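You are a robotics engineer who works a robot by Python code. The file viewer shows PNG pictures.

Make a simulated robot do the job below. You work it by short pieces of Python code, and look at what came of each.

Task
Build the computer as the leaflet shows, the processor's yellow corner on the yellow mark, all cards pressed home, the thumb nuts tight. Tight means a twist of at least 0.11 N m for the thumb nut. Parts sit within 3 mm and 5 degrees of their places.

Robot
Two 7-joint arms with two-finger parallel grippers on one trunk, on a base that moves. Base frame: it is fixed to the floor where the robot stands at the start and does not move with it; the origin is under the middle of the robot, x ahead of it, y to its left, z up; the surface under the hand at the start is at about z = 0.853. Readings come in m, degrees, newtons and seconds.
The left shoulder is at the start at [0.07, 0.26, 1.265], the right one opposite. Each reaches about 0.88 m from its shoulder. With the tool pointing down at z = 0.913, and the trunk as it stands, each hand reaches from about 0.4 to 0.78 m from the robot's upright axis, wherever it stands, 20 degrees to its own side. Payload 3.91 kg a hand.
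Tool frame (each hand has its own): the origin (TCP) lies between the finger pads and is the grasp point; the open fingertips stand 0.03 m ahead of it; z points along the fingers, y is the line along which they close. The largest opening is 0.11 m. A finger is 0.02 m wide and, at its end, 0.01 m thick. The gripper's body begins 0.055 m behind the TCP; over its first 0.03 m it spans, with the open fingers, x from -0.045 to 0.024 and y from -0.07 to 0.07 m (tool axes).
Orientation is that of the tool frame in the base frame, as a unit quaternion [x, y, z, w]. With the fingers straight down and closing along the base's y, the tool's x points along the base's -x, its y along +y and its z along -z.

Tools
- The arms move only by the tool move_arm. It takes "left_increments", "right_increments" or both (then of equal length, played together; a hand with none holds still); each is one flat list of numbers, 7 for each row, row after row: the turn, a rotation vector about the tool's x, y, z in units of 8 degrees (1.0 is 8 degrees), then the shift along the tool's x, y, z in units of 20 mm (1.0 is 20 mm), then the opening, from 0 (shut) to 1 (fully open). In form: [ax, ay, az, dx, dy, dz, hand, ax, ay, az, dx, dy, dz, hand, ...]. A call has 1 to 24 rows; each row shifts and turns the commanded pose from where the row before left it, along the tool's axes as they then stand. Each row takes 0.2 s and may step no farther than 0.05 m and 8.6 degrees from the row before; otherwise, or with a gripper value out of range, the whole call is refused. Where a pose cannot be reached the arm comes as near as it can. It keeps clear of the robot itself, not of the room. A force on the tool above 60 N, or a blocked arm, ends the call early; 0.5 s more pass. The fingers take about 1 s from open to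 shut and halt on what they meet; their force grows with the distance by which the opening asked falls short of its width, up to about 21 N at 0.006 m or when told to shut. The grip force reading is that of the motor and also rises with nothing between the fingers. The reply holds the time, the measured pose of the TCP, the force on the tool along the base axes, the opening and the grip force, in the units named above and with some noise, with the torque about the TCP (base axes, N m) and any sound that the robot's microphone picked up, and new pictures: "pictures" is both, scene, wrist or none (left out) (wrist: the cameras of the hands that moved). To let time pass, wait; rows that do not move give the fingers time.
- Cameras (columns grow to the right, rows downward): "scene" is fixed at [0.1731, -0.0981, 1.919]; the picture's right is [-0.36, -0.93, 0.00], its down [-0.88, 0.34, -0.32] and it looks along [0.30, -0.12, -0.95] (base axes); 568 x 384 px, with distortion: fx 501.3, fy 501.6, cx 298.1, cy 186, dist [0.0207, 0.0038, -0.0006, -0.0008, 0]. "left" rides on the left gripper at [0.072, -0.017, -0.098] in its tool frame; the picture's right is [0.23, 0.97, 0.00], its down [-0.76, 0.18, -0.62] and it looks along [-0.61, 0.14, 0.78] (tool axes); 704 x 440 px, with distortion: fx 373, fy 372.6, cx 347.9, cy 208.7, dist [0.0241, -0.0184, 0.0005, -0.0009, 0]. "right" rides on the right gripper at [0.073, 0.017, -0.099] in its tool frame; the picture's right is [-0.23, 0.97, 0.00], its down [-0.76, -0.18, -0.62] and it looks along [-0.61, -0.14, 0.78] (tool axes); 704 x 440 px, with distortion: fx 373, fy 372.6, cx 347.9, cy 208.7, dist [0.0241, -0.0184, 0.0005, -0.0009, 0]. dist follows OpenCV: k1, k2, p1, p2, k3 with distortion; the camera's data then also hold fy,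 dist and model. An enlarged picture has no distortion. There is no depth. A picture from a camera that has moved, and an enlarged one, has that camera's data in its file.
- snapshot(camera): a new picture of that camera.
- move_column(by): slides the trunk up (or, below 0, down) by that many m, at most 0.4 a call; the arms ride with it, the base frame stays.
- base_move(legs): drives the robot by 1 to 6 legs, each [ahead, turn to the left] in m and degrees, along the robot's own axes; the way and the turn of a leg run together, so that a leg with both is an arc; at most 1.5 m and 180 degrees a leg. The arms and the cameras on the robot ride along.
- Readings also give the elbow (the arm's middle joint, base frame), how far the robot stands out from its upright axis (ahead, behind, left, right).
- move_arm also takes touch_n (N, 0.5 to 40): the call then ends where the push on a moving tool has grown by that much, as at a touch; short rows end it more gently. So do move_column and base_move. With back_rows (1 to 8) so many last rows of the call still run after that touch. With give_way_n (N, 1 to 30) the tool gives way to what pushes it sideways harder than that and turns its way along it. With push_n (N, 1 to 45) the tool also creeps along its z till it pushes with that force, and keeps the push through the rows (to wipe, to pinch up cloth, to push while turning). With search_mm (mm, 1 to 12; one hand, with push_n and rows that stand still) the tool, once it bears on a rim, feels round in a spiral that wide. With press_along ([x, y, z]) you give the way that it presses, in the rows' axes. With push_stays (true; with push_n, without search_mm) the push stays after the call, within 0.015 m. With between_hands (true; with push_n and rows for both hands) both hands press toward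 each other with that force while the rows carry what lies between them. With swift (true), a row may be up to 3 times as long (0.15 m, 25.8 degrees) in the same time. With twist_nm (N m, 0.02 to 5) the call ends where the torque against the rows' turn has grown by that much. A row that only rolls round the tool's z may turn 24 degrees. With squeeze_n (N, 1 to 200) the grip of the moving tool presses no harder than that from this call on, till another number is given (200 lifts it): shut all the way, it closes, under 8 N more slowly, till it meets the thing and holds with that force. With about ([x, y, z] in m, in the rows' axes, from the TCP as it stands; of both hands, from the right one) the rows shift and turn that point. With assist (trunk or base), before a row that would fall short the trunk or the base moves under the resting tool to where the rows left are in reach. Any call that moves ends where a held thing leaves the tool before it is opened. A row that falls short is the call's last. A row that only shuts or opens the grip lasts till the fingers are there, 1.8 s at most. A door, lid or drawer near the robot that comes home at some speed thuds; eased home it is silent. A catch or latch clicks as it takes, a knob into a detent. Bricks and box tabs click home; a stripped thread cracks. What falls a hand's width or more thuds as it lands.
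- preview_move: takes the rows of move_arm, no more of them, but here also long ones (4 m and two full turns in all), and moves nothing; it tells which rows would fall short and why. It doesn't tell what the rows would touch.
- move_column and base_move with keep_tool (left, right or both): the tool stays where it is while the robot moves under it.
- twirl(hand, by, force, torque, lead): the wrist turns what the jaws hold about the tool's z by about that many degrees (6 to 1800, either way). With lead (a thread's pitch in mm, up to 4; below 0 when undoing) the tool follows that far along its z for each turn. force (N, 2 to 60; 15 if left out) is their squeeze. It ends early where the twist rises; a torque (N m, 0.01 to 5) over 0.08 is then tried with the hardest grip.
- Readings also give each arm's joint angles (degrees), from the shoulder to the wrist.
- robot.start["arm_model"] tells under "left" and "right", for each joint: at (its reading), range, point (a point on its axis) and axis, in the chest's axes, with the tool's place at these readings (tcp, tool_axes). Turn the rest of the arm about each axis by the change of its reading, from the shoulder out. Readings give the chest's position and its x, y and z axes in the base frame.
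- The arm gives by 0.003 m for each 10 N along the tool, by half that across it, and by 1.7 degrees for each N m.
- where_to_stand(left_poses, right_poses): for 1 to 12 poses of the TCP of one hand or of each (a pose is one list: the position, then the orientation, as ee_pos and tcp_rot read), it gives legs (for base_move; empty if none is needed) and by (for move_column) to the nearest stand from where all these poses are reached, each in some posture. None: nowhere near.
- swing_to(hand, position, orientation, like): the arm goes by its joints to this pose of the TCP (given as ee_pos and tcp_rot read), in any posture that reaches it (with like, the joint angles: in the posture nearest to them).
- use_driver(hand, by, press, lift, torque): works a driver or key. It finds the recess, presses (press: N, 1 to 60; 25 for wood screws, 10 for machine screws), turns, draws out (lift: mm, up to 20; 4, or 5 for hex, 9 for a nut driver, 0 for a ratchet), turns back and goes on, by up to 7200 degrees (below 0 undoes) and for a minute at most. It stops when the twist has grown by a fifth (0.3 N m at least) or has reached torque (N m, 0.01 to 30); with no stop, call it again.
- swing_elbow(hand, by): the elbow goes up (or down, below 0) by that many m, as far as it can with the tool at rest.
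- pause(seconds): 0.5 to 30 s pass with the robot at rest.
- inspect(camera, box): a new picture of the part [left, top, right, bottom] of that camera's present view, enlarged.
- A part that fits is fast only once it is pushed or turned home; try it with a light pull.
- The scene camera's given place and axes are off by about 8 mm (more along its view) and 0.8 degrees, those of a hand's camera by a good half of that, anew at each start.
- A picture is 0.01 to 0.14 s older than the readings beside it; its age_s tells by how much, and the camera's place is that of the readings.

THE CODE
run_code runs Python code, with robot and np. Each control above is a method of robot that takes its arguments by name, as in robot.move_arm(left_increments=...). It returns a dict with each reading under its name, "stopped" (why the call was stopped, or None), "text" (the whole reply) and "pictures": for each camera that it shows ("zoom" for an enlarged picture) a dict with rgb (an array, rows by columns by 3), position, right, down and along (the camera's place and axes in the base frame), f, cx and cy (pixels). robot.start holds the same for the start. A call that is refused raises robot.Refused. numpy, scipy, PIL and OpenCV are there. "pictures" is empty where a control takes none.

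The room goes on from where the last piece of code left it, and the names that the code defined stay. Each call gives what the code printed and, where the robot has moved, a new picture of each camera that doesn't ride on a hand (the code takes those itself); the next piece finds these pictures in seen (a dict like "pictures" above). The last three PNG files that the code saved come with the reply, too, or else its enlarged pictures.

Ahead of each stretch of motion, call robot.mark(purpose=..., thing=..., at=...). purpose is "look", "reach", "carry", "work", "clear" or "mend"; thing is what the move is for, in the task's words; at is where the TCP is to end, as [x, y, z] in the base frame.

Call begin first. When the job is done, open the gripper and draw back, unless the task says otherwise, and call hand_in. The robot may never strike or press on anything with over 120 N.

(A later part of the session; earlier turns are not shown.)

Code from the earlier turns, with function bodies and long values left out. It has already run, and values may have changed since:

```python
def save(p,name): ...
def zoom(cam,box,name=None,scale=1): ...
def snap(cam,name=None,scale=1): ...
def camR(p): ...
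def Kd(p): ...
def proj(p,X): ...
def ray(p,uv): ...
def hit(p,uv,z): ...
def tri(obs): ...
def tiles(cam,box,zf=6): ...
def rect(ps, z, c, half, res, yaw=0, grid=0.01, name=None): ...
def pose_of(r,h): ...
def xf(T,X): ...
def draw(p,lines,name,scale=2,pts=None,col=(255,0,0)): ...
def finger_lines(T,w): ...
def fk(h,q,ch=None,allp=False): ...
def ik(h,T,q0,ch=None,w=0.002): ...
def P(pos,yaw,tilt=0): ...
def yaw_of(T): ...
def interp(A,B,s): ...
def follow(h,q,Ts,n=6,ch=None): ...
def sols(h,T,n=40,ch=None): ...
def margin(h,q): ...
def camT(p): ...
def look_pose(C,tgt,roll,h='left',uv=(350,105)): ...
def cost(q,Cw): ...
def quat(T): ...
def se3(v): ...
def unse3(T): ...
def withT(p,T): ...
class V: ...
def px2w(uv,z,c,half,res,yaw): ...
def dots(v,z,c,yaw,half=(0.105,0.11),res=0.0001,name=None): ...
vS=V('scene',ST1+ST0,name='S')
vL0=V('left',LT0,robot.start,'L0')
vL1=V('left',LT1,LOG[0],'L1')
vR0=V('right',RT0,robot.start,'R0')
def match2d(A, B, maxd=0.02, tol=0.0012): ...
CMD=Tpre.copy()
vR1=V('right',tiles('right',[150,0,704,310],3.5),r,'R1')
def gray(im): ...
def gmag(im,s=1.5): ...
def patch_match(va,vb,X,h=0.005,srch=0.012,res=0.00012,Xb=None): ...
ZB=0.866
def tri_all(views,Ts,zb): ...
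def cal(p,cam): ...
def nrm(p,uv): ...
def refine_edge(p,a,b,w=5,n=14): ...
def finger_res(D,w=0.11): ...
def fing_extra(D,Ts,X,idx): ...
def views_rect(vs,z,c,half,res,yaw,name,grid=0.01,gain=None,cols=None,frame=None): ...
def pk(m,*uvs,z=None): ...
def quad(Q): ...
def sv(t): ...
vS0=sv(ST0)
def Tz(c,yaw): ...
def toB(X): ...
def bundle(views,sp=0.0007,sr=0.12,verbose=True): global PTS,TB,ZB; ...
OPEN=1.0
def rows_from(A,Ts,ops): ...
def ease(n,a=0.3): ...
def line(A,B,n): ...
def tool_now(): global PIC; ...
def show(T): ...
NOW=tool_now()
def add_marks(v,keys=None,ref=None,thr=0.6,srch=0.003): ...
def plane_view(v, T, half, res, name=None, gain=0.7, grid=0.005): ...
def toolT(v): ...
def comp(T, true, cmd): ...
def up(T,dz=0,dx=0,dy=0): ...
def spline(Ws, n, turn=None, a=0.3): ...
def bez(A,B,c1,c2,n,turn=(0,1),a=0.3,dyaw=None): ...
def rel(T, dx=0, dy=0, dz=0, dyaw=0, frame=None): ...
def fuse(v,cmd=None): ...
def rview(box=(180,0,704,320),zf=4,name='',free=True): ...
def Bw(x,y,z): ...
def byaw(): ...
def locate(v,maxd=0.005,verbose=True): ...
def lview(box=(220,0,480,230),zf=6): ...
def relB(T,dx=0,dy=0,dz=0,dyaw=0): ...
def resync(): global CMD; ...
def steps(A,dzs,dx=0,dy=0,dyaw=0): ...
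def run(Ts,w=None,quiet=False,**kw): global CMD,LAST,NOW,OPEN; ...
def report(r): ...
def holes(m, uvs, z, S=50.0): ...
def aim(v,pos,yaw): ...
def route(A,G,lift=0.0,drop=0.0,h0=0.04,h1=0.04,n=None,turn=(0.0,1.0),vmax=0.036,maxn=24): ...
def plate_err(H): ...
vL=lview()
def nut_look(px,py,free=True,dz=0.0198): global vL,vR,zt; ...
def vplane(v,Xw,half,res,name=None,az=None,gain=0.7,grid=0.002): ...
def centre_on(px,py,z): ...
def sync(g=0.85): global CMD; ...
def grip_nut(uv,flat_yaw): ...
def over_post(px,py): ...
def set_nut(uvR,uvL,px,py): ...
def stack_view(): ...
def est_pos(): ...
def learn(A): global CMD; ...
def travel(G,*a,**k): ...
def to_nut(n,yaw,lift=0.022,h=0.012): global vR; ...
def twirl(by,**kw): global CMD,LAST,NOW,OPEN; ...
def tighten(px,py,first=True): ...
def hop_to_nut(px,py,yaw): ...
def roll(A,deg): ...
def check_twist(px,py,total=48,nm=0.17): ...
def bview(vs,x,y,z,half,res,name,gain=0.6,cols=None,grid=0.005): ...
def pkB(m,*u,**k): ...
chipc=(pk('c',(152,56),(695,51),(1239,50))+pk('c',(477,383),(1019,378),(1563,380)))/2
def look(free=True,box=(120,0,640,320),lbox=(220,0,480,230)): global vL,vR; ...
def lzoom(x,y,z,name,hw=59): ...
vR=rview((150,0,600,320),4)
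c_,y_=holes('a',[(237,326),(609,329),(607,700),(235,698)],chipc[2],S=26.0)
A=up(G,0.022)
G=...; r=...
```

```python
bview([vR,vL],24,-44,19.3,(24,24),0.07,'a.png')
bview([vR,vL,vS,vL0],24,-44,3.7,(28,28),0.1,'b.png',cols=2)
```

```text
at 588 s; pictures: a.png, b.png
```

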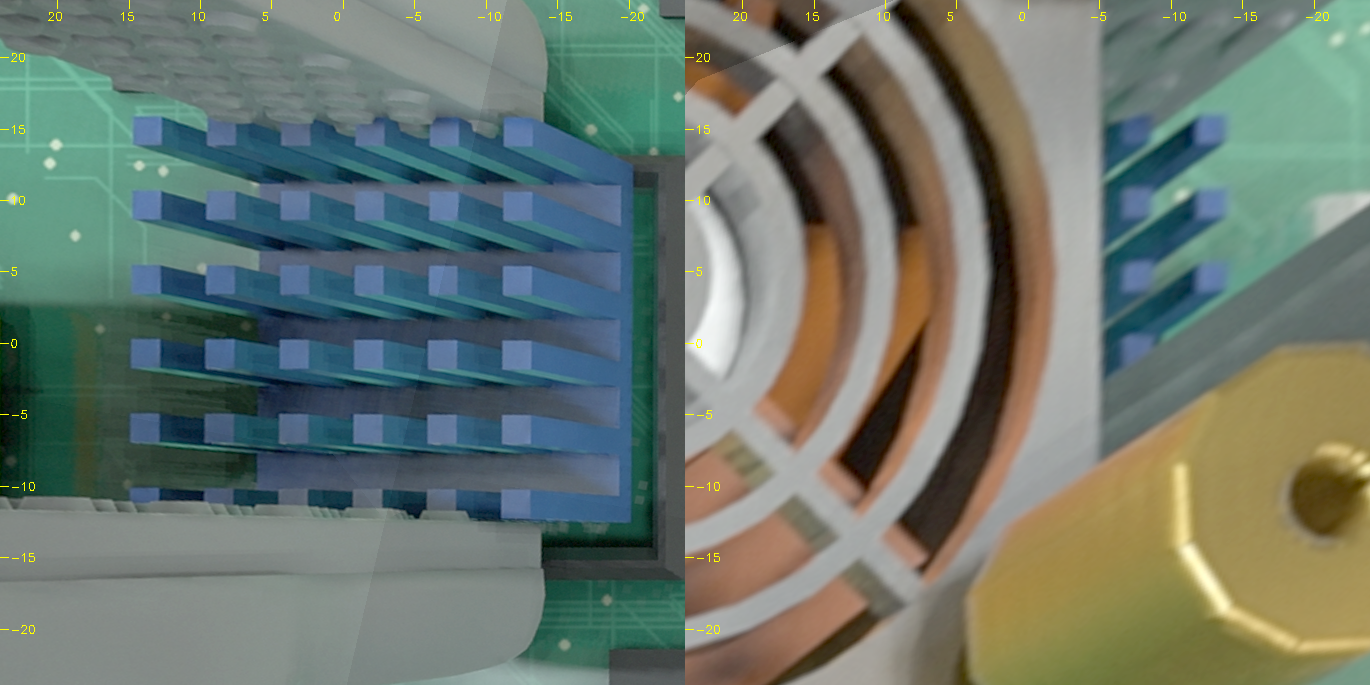

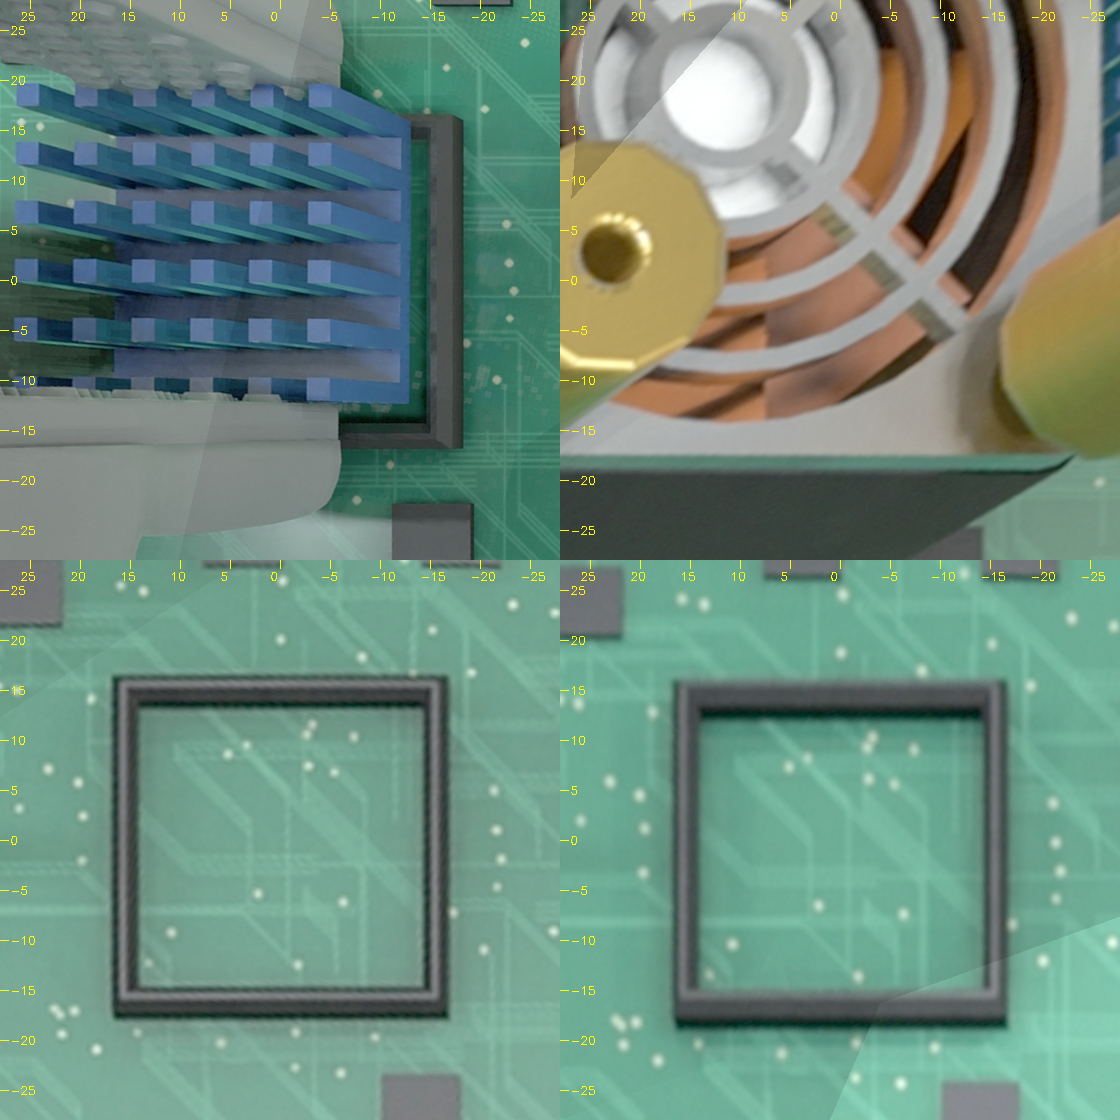

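```python
print(pkB('a',(518.5,131.5),(1211,129)), pkB('a',(517,280),(1212,276)))
print(holes('a',[(148,131),(518.5,131.5),(515.5,503),(145,502.5)],ZB+0.0193,S=26.0))
print(toB(NOW[:3,3])*1000, toB(CMD[:3,3])*1000)
```

```text
[ 38.7181 -56.4465  19.5728] [ 28.3411 -56.386   19.6658]
centre [ 0.5046 -0.062   0.8881] size mm 26.04 25.96 yaw -7.04 z [0.8881 0.8881 0.8881 0.8881]
(array([ 0.5046, -0.062 ,  0.8881]), np.float64(-7.035909247270764))
[ 26.8357 -45.0971  43.3238] [ 25.6223 -44.6252  43.7515]
at 588 s; pictures: none, as the robot has not moved
```

```python
c,yw=holes('a',[(148,131),(518.5,131.5),(515.5,503),(145,502.5)],ZB+0.0193,S=26.0); cb=toB(c)*1000; print(cb,yw-byaw(), LAST['right_force'] if 'right_force' in LAST else [k for k in LAST])
dx,dy=24-cb[0],-44-cb[1]; dyw=byaw()-yw; print(dx,dy,dyw)
robot.mark(purpose='carry',thing='small heat sink',at=[float(x) for x in relB(CMD,dx,dy,-3.5)[:3,3]])
r=run([relB(CMD,dx*0.6,dy*0.6,0.3,dyw*0.6),relB(CMD,dx,dy,0.2,dyw)])
print(look()); bview([vR,vL],24,-44,19.6,(24,24),0.07,'a.png')
```

```text
centre [ 0.5046 -0.062   0.8881] size mm 26.04 25.96 yaw -7.04 z [0.8881 0.8881 0.8881 0.8881]
[ 25.8283 -43.1335  19.16  ] -0.2705238292855707 ['stopped', 'text', 'time_s', 'left_ee_pos', 'left_tcp_rot', 'left_wrist_force', 'left_torque', 'left_gripper_width', 'left_grasp_force', 'left_joint angles', 'left_elbow', 'right_ee_pos', 'right_tcp_rot', 'right_wrist_force', 'right_torque', 'right_gripper_width', 'right_grasp_force', 'right_joint angles', 'right_elbow', "right joints allow a turn about the tool's z of", 'trunk travel left (down, up)', 'robot x, y, heading', 'stands out', 'chest position', 'chest axes', 'pictures']
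-1.8283432420990948 -0.866521953204419 0.2705238292855707
t 589.1 | 
  cmd [502.33 -64.12 912.9 ] yaw 83.31 lean [ 0.01 -0.37]
  now [502.26 -62.92 911.08] yaw 83.23 lean [-0.19 -0.52] read [0.5022, -0.0643, 0.9124]
  F [0.3, 0.1, 0.2] M [0.0, 0.01, -0.02] w 0.0271 grip 21.2 q [  94.    6. -115.   92.  -66.    3.   93.] chest z 1.2631
R79 dots 147 of 165 rms 0.047 shift [ 0.29  0.05 -0.16] rot [-0.091 -0.021  0.083]
L79 dots 151 of 169 rms 0.043 shift [-1.43 -0.45  0.07] rot [ 0.064 -0.057  0.065]
tool in board [ 23.94 -45.49  43.21] yaw to board 90.07 lean [-0.09 -0.63]
[ 23.9425 -45.486   43.2087]
at 589 s; pictures: scene, a.png
```

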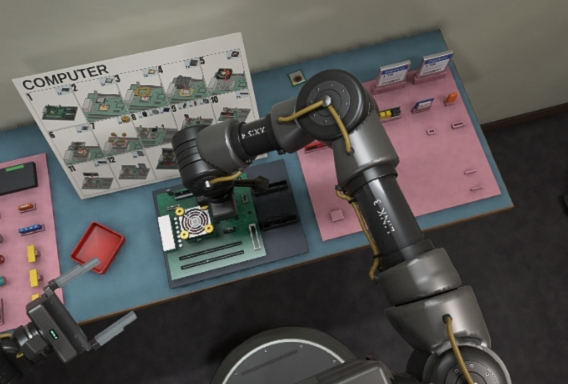

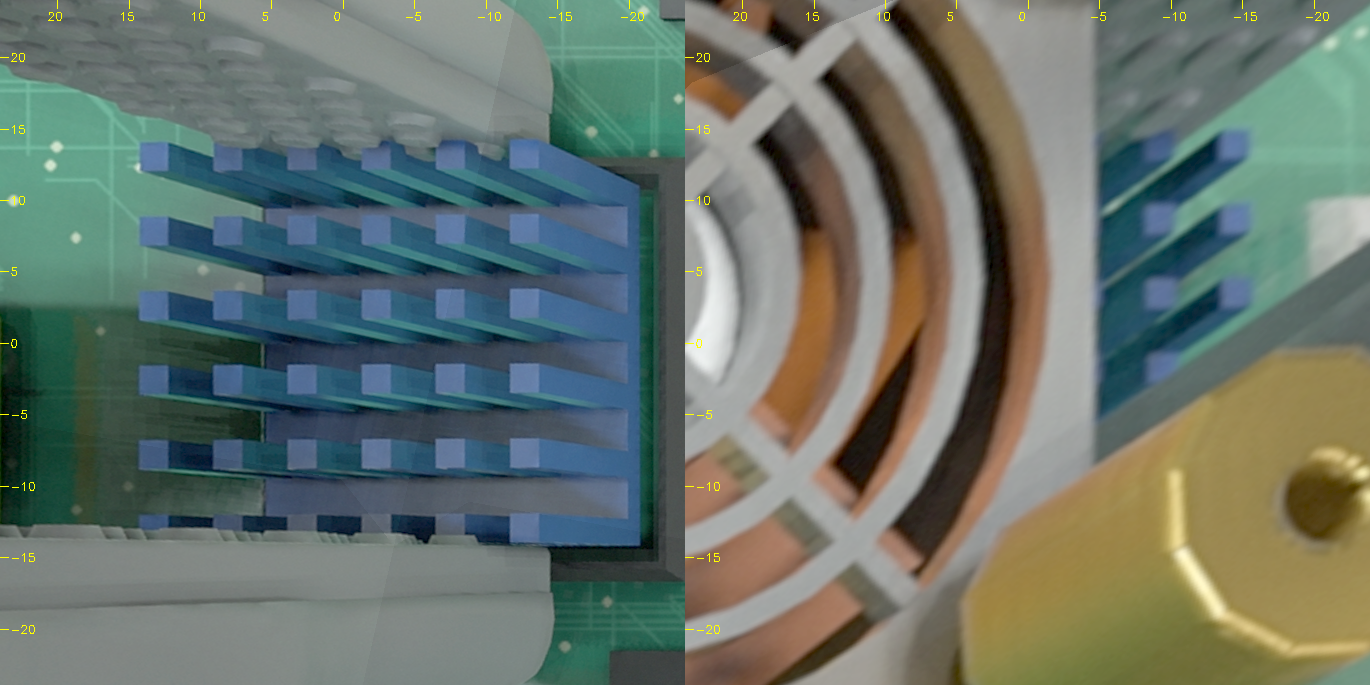

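```python
print(pkB('a',(524.5,154),(1233,143)))
r=run(steps(CMD,[1.5,1.2,1,0.8,0.7,0.7,0.7,0.7]),touch_n=7)
print(r['text'][:200])
print(look(free=False)); bview([vR,vL],24,-44,16,(24,24),0.07,'a.png')
```

```text
[ 37.0705 -57.1401  20.4724]
t 590.9 | heard: snap
  cmd [502.33 -64.12 905.6 ] yaw 83.31 lean [ 0.01 -0.37]
  now [503.2  -64.45 909.06] yaw 83.16 lean [ 0.42 -0.35] read [0.5008, -0.0637, 0.9083]
  F [3.7, -1.4, 4.2] M [0.1, -0.04, 0.0] w 0.0271 grip 21.4 q [  93.    6. -115.   92.  -66.    2.   93.] chest z 1.2632
time_s: 590.9
left_ee_pos: [0.3856, 0.1895, 1.0217]
left_tcp_rot: [-0.466, 0.632, -0.585, -0.201]
left_wrist_force: [-0.6, 0.3, 0.2]
left_torque: [0.01, 0.01, 0.02]
left_gripper_width: 0.1097
left_gra
R80 dots 149 of 166 rms 0.045 shift [ 1.24 -0.15 -0.7 ] rot [0.079 0.114 0.026]
L80 dots 151 of 166 rms 0.042 shift [-1.39 -0.42  0.06] rot [ 0.064 -0.052  0.064]
tool in board [ 23.72 -45.23  38.85] yaw to board 89.95 lean [ 0.33 -0.23]
[ 23.7191 -45.2333  38.8548]
at 591 s; pictures: scene, a.png
```

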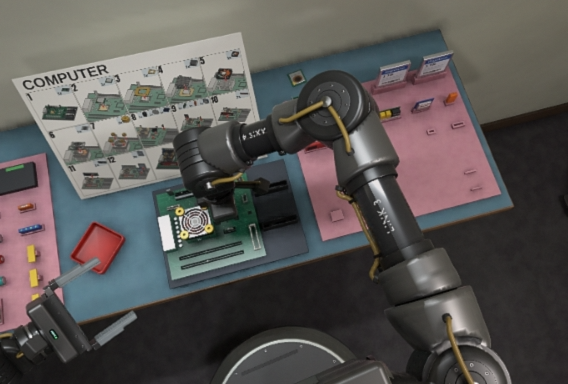

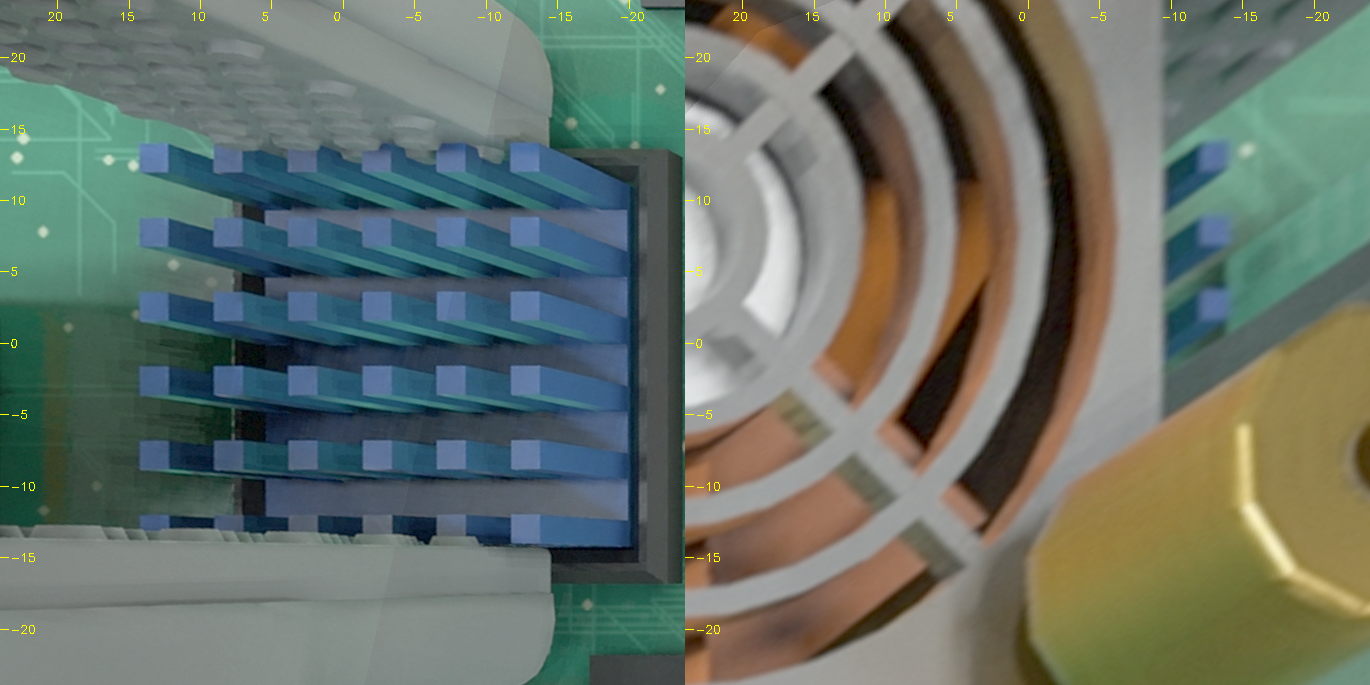

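```python
print(pkB('a',(525.5,157),(1213,157)))
bview([vS,vL0,vR],-52,-85,10,(36,16),0.08,'a.png')
bview([vS,vL0,vR],35.5,-85,8,(16,16),0.07,'b.png')
bview([vS,vL0,vL1],57,68,5,(16,22),0.09,'c.png')
```

```text
[ 36.9615 -56.8466  16.0875]
at 591 s; pictures: a.png, b.png, c.png
```

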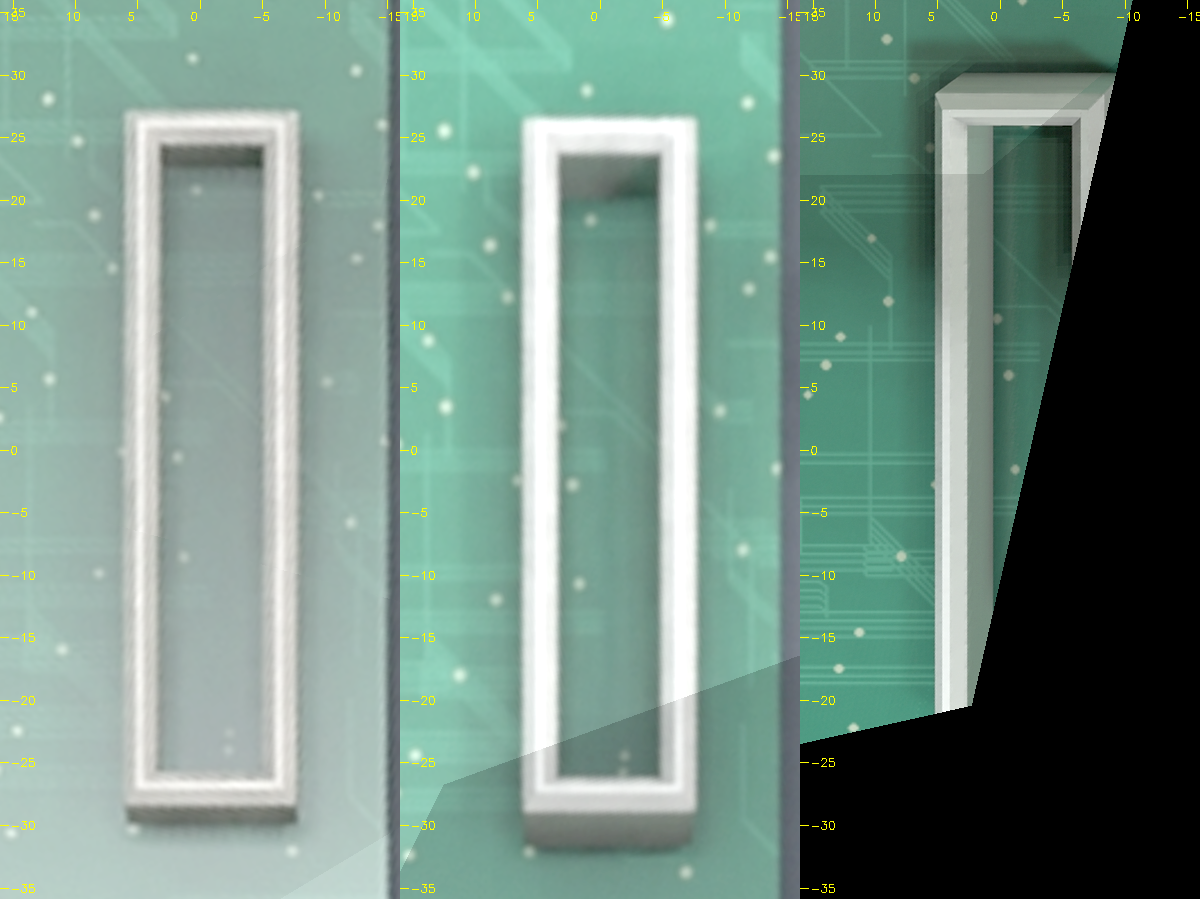

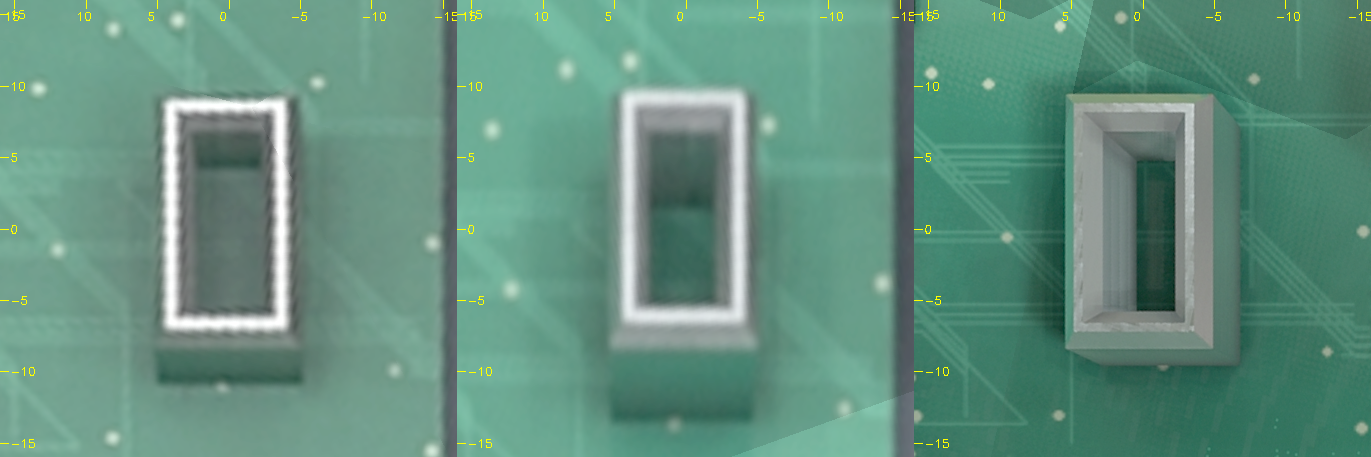

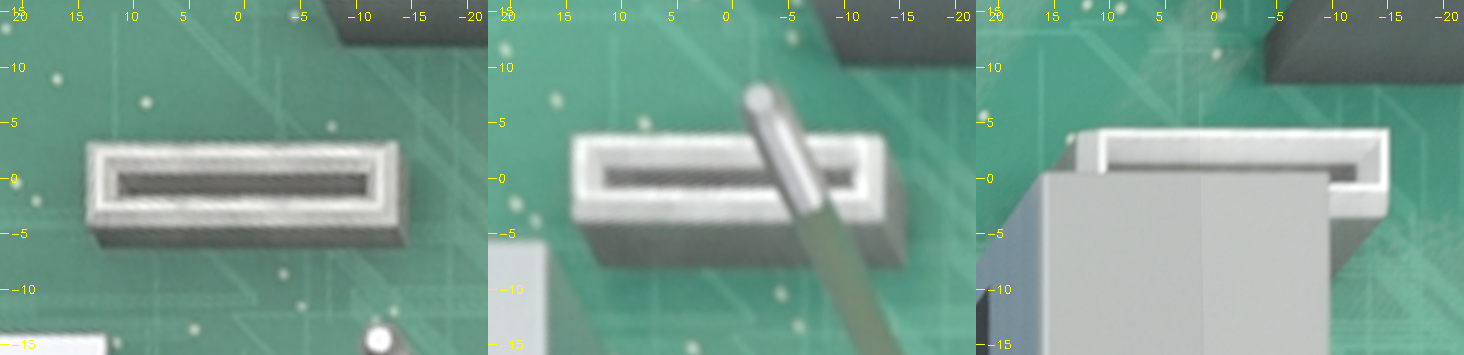

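```python
print('pwr',pkB('a',(125,111),(523,117),(935,93)), pkB('a',(298,111),(696,117)), pkB('a',(125,804),(523,810)), pkB('a',(298,804),(696,810)))
print('usb',pkB('b',(163,98),(621,90),(1074,103)), pkB('b',(289,98),(746,90),(1194,103)),pkB('b',(163,331),(621,324),(1074,332)), pkB('b',(289,331),(746,324),(1194,332)))
bview([vS,vL0,vR],-52,-86,7,(36,16),0.08,'a.png')
bview([vS,vL0,vR],36,-85,8.7,(16,16),0.07,'b.png')
bview([vS,vL0,vL1],56,68,6.5,(16,22),0.09,'c.png')
```

```text
pwr [-24.0823 -78.8961   7.3953] [-24.368  -92.7692   8.1181] [-79.7219 -78.8683   7.2499] [-79.7407 -92.7733   7.3121]
usb [ 44.0507 -80.528    9.4852] [ 43.7781 -89.2014  10.1334] [ 28.0768 -80.4815   9.0264] [ 27.9038 -89.1535   9.512 ]
at 591 s; pictures: a.png, b.png, c.png
```

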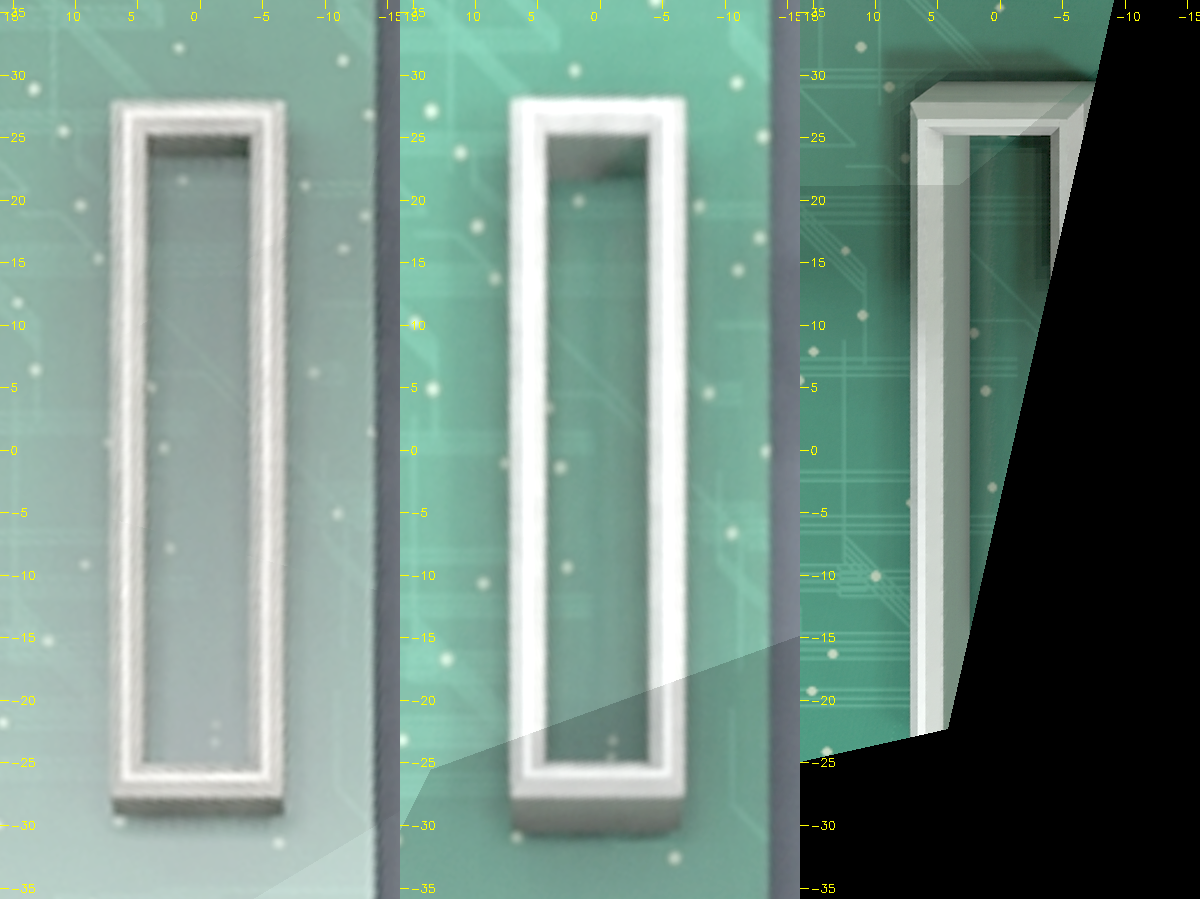

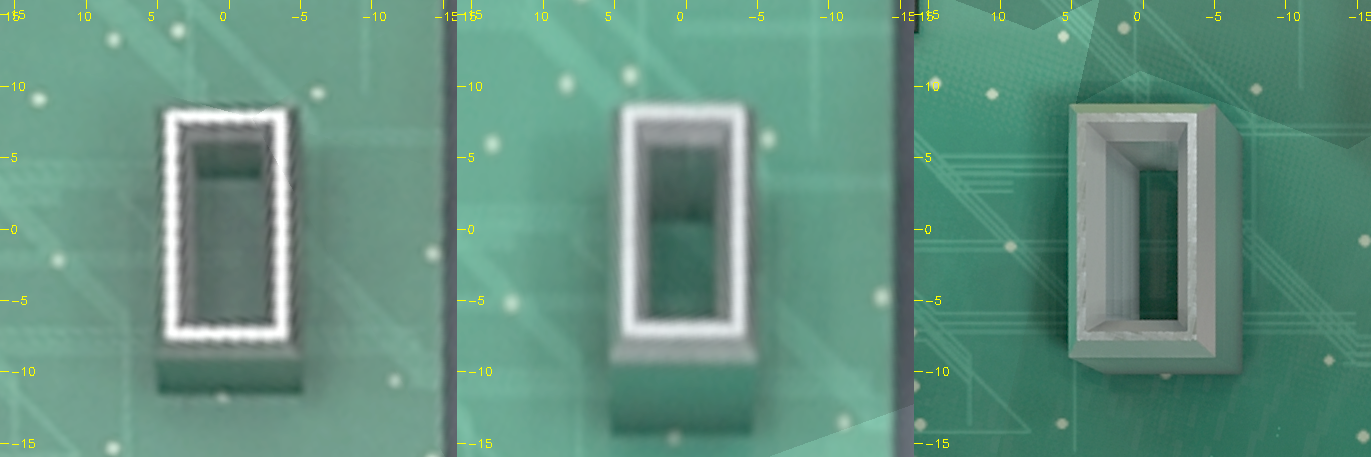

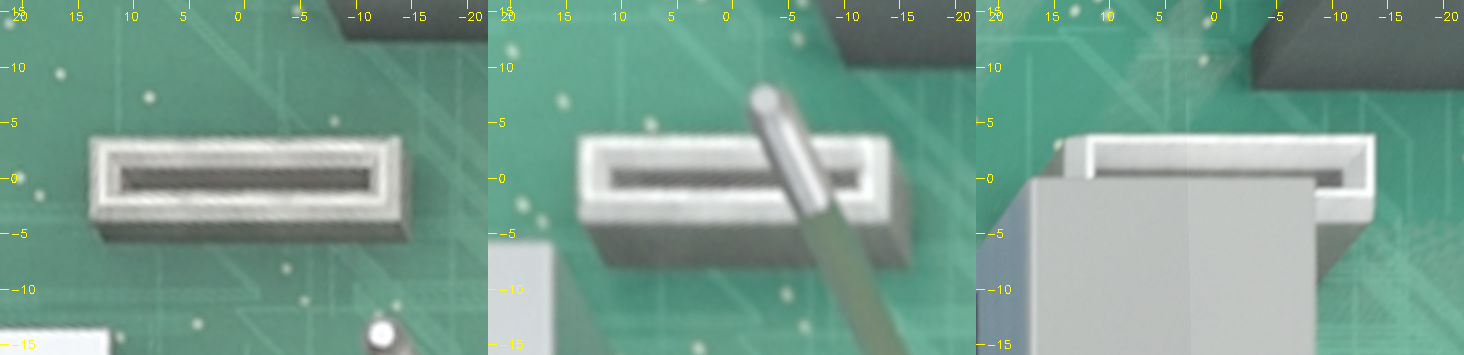

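```python
SOCK=dict(pwr=(-52,-85.9,8),usb=(36,-85,10),wlan=(56,68,7))
bview([vS0],130,-450,10,(130,240),0.35,'a.png',grid=0.02)
bview([vR0,vR1],146,-520,20,(50,120),0.25,'b.png',grid=0.01,cols=1)
print([ (k,toB(globals()[k].T[:3,3]).round(3)) for k in ['vS','vS0','vL0','vL1','vR0','vR1','vR2b','vR3']])
zoom('scene',(130,60,260,150),'c.png',1)
```

```text
[('vS', array([-0.303, -0.117,  1.043])), ('vS0', array([-0.303, -0.117,  1.043])), ('vL0', array([-0.241, -0.079,  0.417])), ('vL1', array([-0.186,  0.26 ,  0.249])), ('vR0', array([-0.148, -0.515,  0.375])), ('vR1', array([-0.038, -0.55 ,  0.245])), ('vR2b', array([-0.044, -0.547,  0.133])), ('vR3', array([-0.009, -0.494,  0.119]))]
at 591 s; pictures: a.png, b.png, c.png
```

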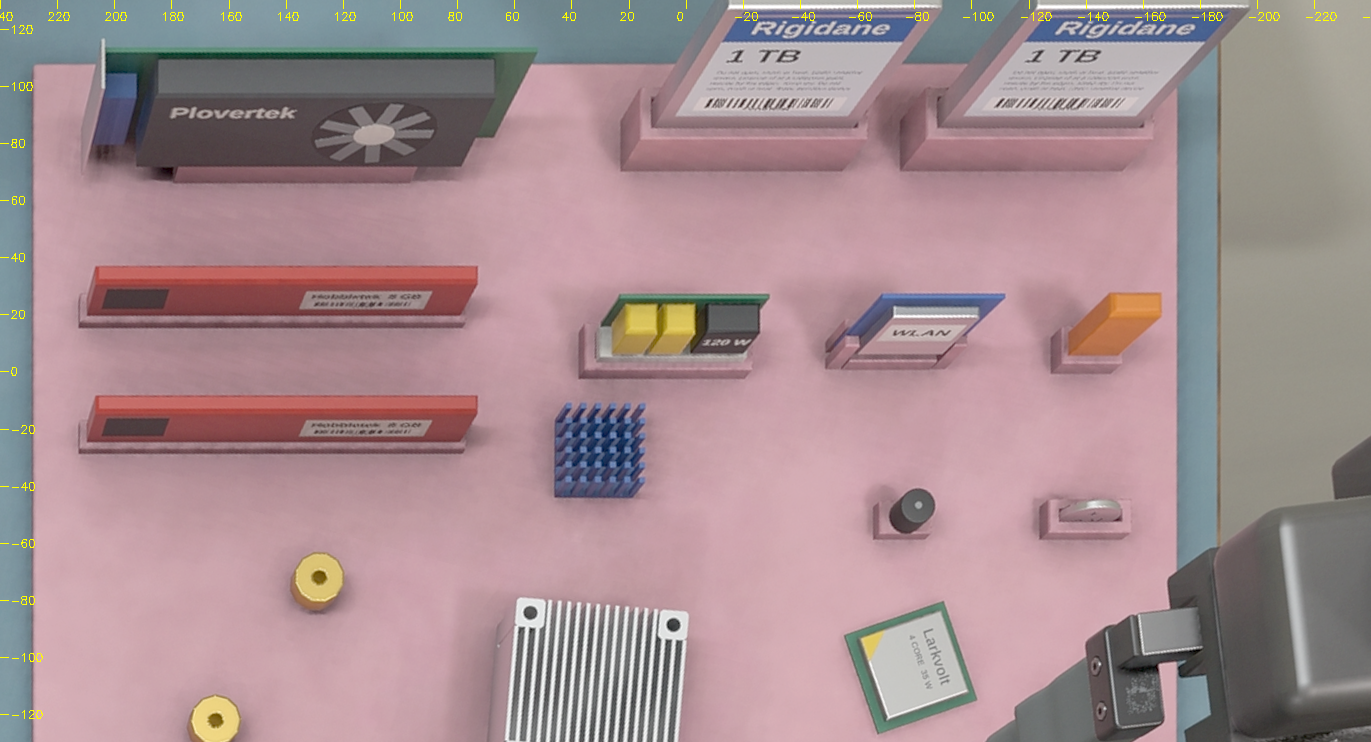

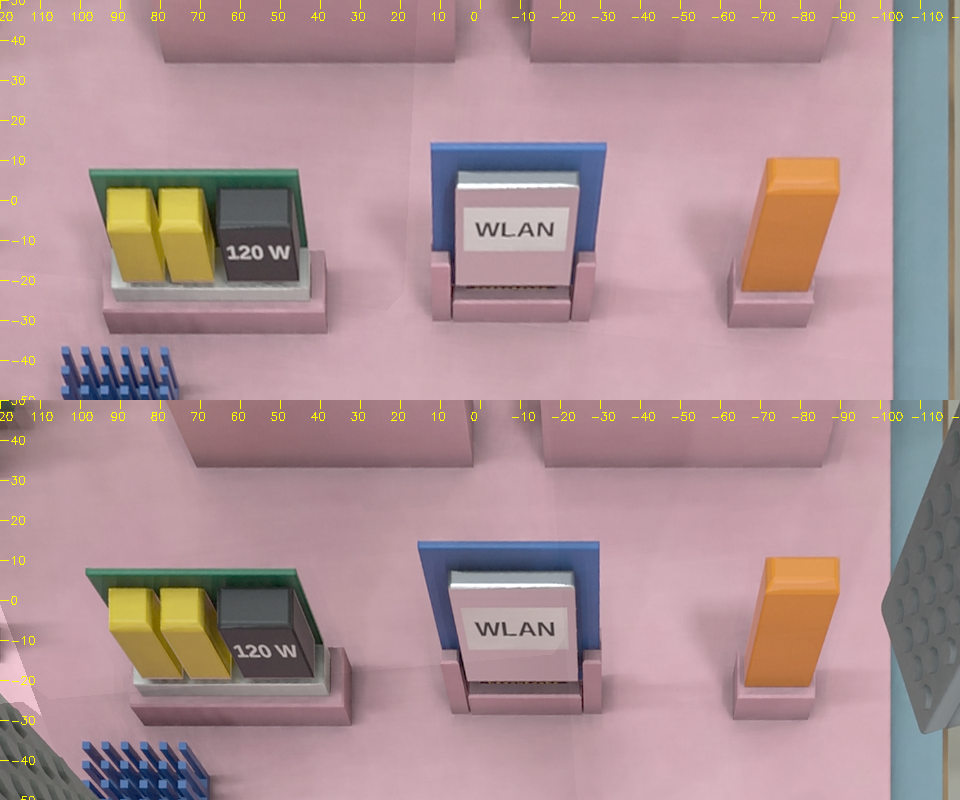

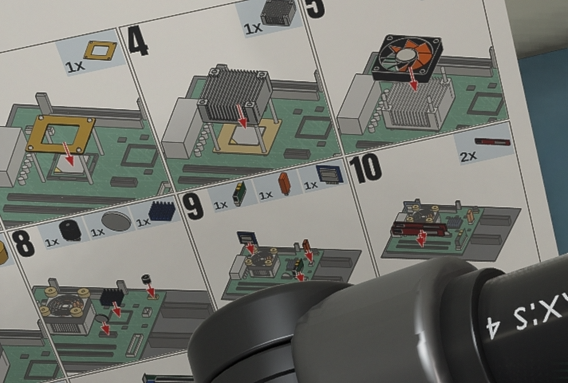

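```python
bview([vS0,vR0],228,-520,80,(45,130),0.2,'a.png',grid=0.01,cols=1)
bview([vS0,vR0,vR1],160,-310,20,(100,100),0.42,'b.png',grid=0.02)
zoom('scene',(195,100,255,130),'c.png',1)
```

```text
at 591 s; pictures: a.png, b.png, c.png
```

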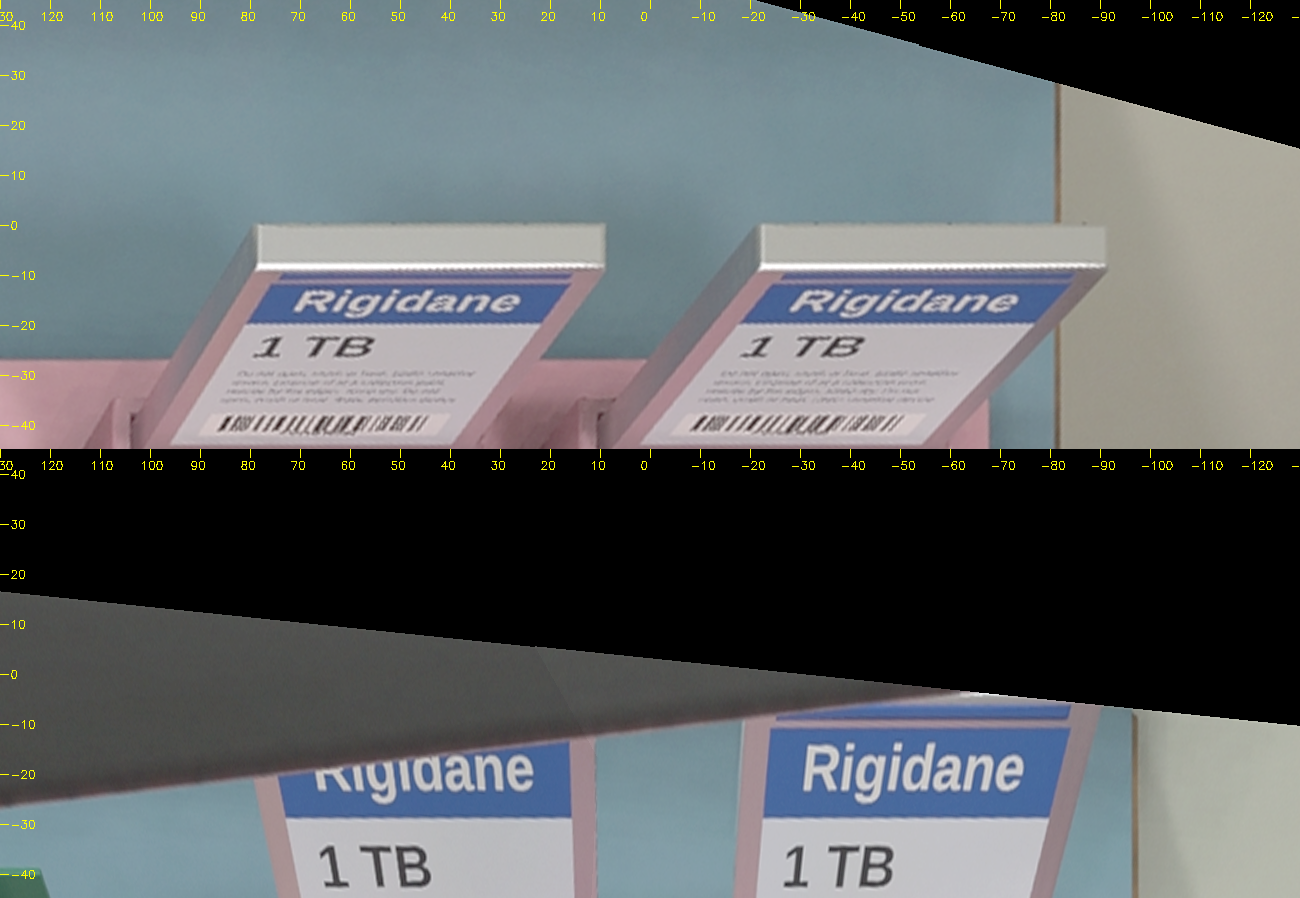

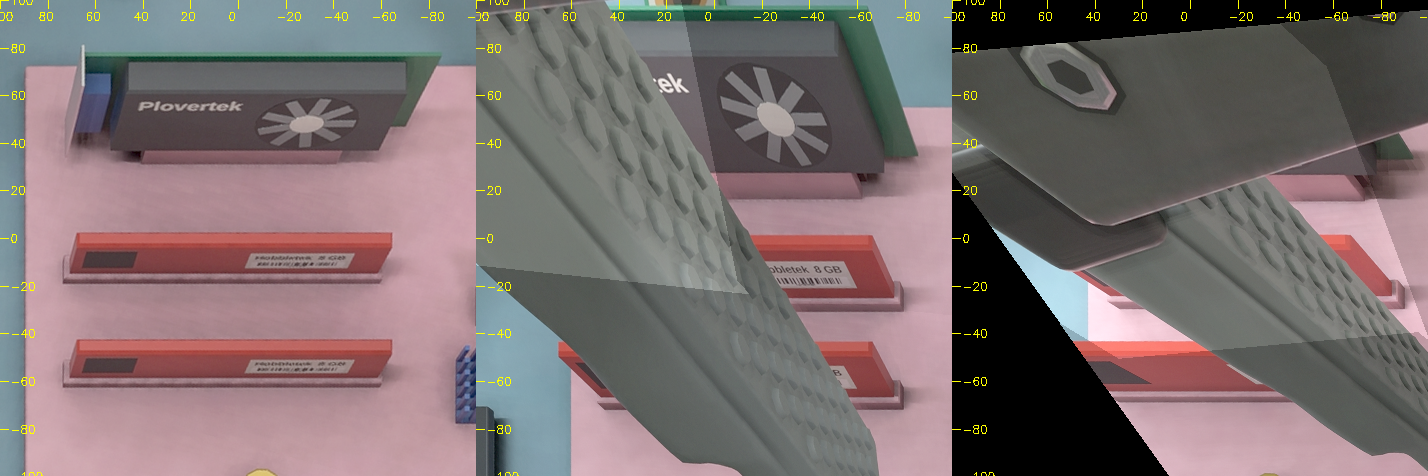

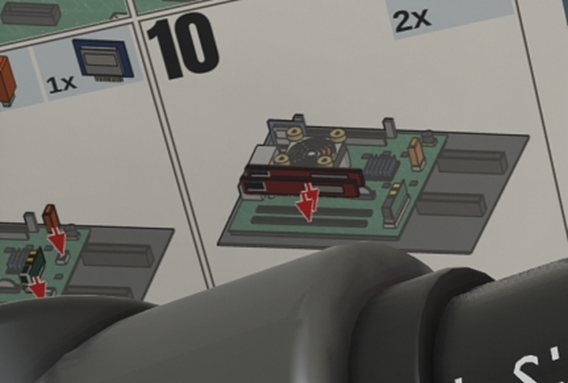

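```python
print('drive2 blue band lower-left',pkB('a',(742,323),(763,817)),'lower-right',pkB('a',(1030,323),(1053,818)))
print('drive1 band lower-left',pkB('a',(243,323),(287,818)),'lower-right',pkB('a',(538,323),(572,818)))
print('ram far top right back',pkB('b',(391,233),(871,235),(1353,235)),'near',pkB('b',(391,340),(871,342)),pkB('b',(77,340),(559,342)))
print('gpu top right',pkB('b',(441,53),(868,7)), 'shroud top right front',pkB('b',(405,79),(838,52)))
for z in (86.3,):
    print([pkB('a',u,z=ZB+z/1000) for u in [(256,224),(606,224),(256,270),(606,270),(759,224),(1106,225),(759,271),(1106,271)]])
```

```text
pick residual mm 0.67
drive2 blue band lower-left [ 215.3403 -544.0322   66.6409] lower-right [ 217.1031 -604.5332   64.2734]
drive1 band lower-left [ 216.5967 -443.8325   64.9522] lower-right [ 216.4973 -503.7143   65.0713]
   pick residual mm 0.61
ram far top right back [ 164.2145 -375.1232   16.3957] near [ 118.28   -374.8805   17.3996] [ 118.413  -242.7052   17.1653]
   pick residual mm 1.22
gpu top right [ 221.4292 -386.8578   51.1111] shroud top right front [ 213.0335 -372.9784   44.4662]
[array([ 224.729 , -439.0807,   86.3   ]), array([ 224.729, -508.623,   86.3  ]), array([ 215.5892, -439.0807,   86.3   ]), array([ 215.5892, -508.623 ,   86.3   ]), array([ 224.729 , -539.0229,   86.3   ]), array([ 224.5304, -607.969 ,   86.3   ]), array([ 215.3905, -539.0229,   86.3   ]), array([ 215.3905, -607.969 ,   86.3   ])]
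at 591 s; pictures: none, as the robot has not moved
```

```python
G=P(Bw(145.75,-448.85,64),byaw()+270)
A=CMD.copy()
path,fr=route(up(CMD,0.002),G,0.05,0.02,0.04,0.03,None,(0.0,0.98),maxn=24)
print(len(path)); print(np.array([np.r_[toB(T[:3,3])*1000,yaw_of(T)] for T in path]).round(1))
print(robot.preview_move(right_increments=rows_from(CMD,path,[0.3]*len(path)))['text'])
```

```text
24
[[  23.8  -45.5   43.1   83.3]
 [  23.8  -45.5   52.5   83.3]
 [  23.8  -45.5   66.7   83.3]
 [  23.8  -45.5   85.8   83.3]
 [  28.4  -60.9  100.5   92.3]
 [  35.7  -84.9  106.   103.2]
 [  43.1 -109.3  109.1  114.1]
 [  50.5 -133.9  111.   125. ]
 [  58.  -158.5  112.2  136. ]
 [  65.4 -183.1  112.9  146.9]
 [  72.8 -207.7  113.1  157.8]
 [  80.3 -232.3  112.9  168.7]
 [  87.7 -256.9  112.3  179.7]
 [  95.2 -281.5  111.4 -169.4]
 [ 102.6 -306.1  110.2 -158.5]
 [ 110.  -330.7  108.5 -147.6]
 [ 117.4 -355.2  106.4 -136.7]
 [ 124.8 -379.7  103.8 -125.7]
 [ 132.2 -404.1  100.3 -114.8]
 [ 139.  -426.6   95.8 -104.6]
 [ 144.2 -443.8   89.7  -96.8]
 [ 145.8 -448.9   77.9  -96.8]
 [ 145.8 -448.9   68.5  -96.8]
 [ 145.8 -448.9   64.   -96.8]]
every row is in reach
at 591 s; pictures: scene
```

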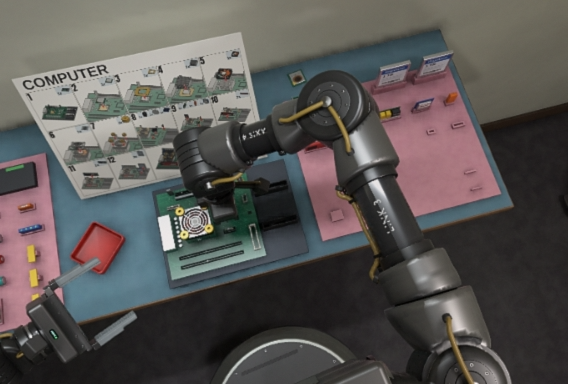

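```python
def travel2(G,w=None,lift=0.0,drop=0.0,h0=0.04,h1=0.04,n=24,r0=0,r1=None,dry=False,**kw):
    # as travel, but the turn is spread evenly over rows r0..r1
    A=CMD.copy(); path,fr=route(CMD,G,lift,drop,h0,h1,n,(0,1),maxn=24); r1=r1 or n
    for i,T in enumerate(path): T[:3,:3]=interp(A,G,np.clip((i+1-r0)/(r1-r0),0,1))[:3,:3]
    w0=OPEN*0.11; ws=list(np.interp(fr,[0.05,0.7],[w0,w0 if w is None else w]))
    t=robot.preview_move(right_increments=rows_from(CMD,path,np.array(ws)/0.11))['text']
    if dry or not t.startswith('every row is in reach'): print('PREVIEW',t); print(np.array([np.r_[toB(T[:3,3])*1000,yaw_of(T),x*1000] for T,x in zip(path,ws)]).round(1)); return None
    r=run(path,ws,**kw)
    if not r['stopped']: learn(A)
    return r
robot.mark(purpose='clear',thing='small heat sink',at=[float(x) for x in up(CMD,0.05)[:3,3]])
A=CMD.copy()
r=run([up(A,0.0025)],w=0.036,quiet=True)
r=run([up(A,0.008),up(A,0.02),relB(A,0,0,35,3),relB(A,1,-3,48,10)],quiet=True)
G=P(Bw(145.75,-448.85,64),byaw()+270)
robot.mark(purpose='reach',thing='power module',at=[float(x) for x in G[:3,3]])
r=travel2(G,w=0.03,lift=0.0,drop=0.012,h0=0.03,h1=0.04,n=24,r1=22)
vR=rview((120,0,640,320),4); print(toB(toolT(vR)[:3,3])*1000, yaw_of(toolT(vR))-byaw())
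bview([vR,vR1],146,-449,22.6,(20,36),0.09,'a.png',cols=1)
snap('right','b.png',1.5)
```

```text
t 598.3 | 
  cmd [ 575.92 -479.04  932.95] yaw -96.77 lean [ 0. -0.]
  now [ 574.19 -478.54  933.  ] yaw -96.87 lean [-0.06 -0.46] read [0.5741, -0.4794, 0.9329]
  F [0.5, 0.9, -0.1] M [0.02, -0.02, 0.01] w 0.03 grip 0.0 q [ 101.   44. -130.   73.  -61.   16. -143.] chest z 1.2591
[ 144.0816 -449.2314   63.9739] -90.09974592888722
at 598 s; pictures: scene, a.png, b.png
```

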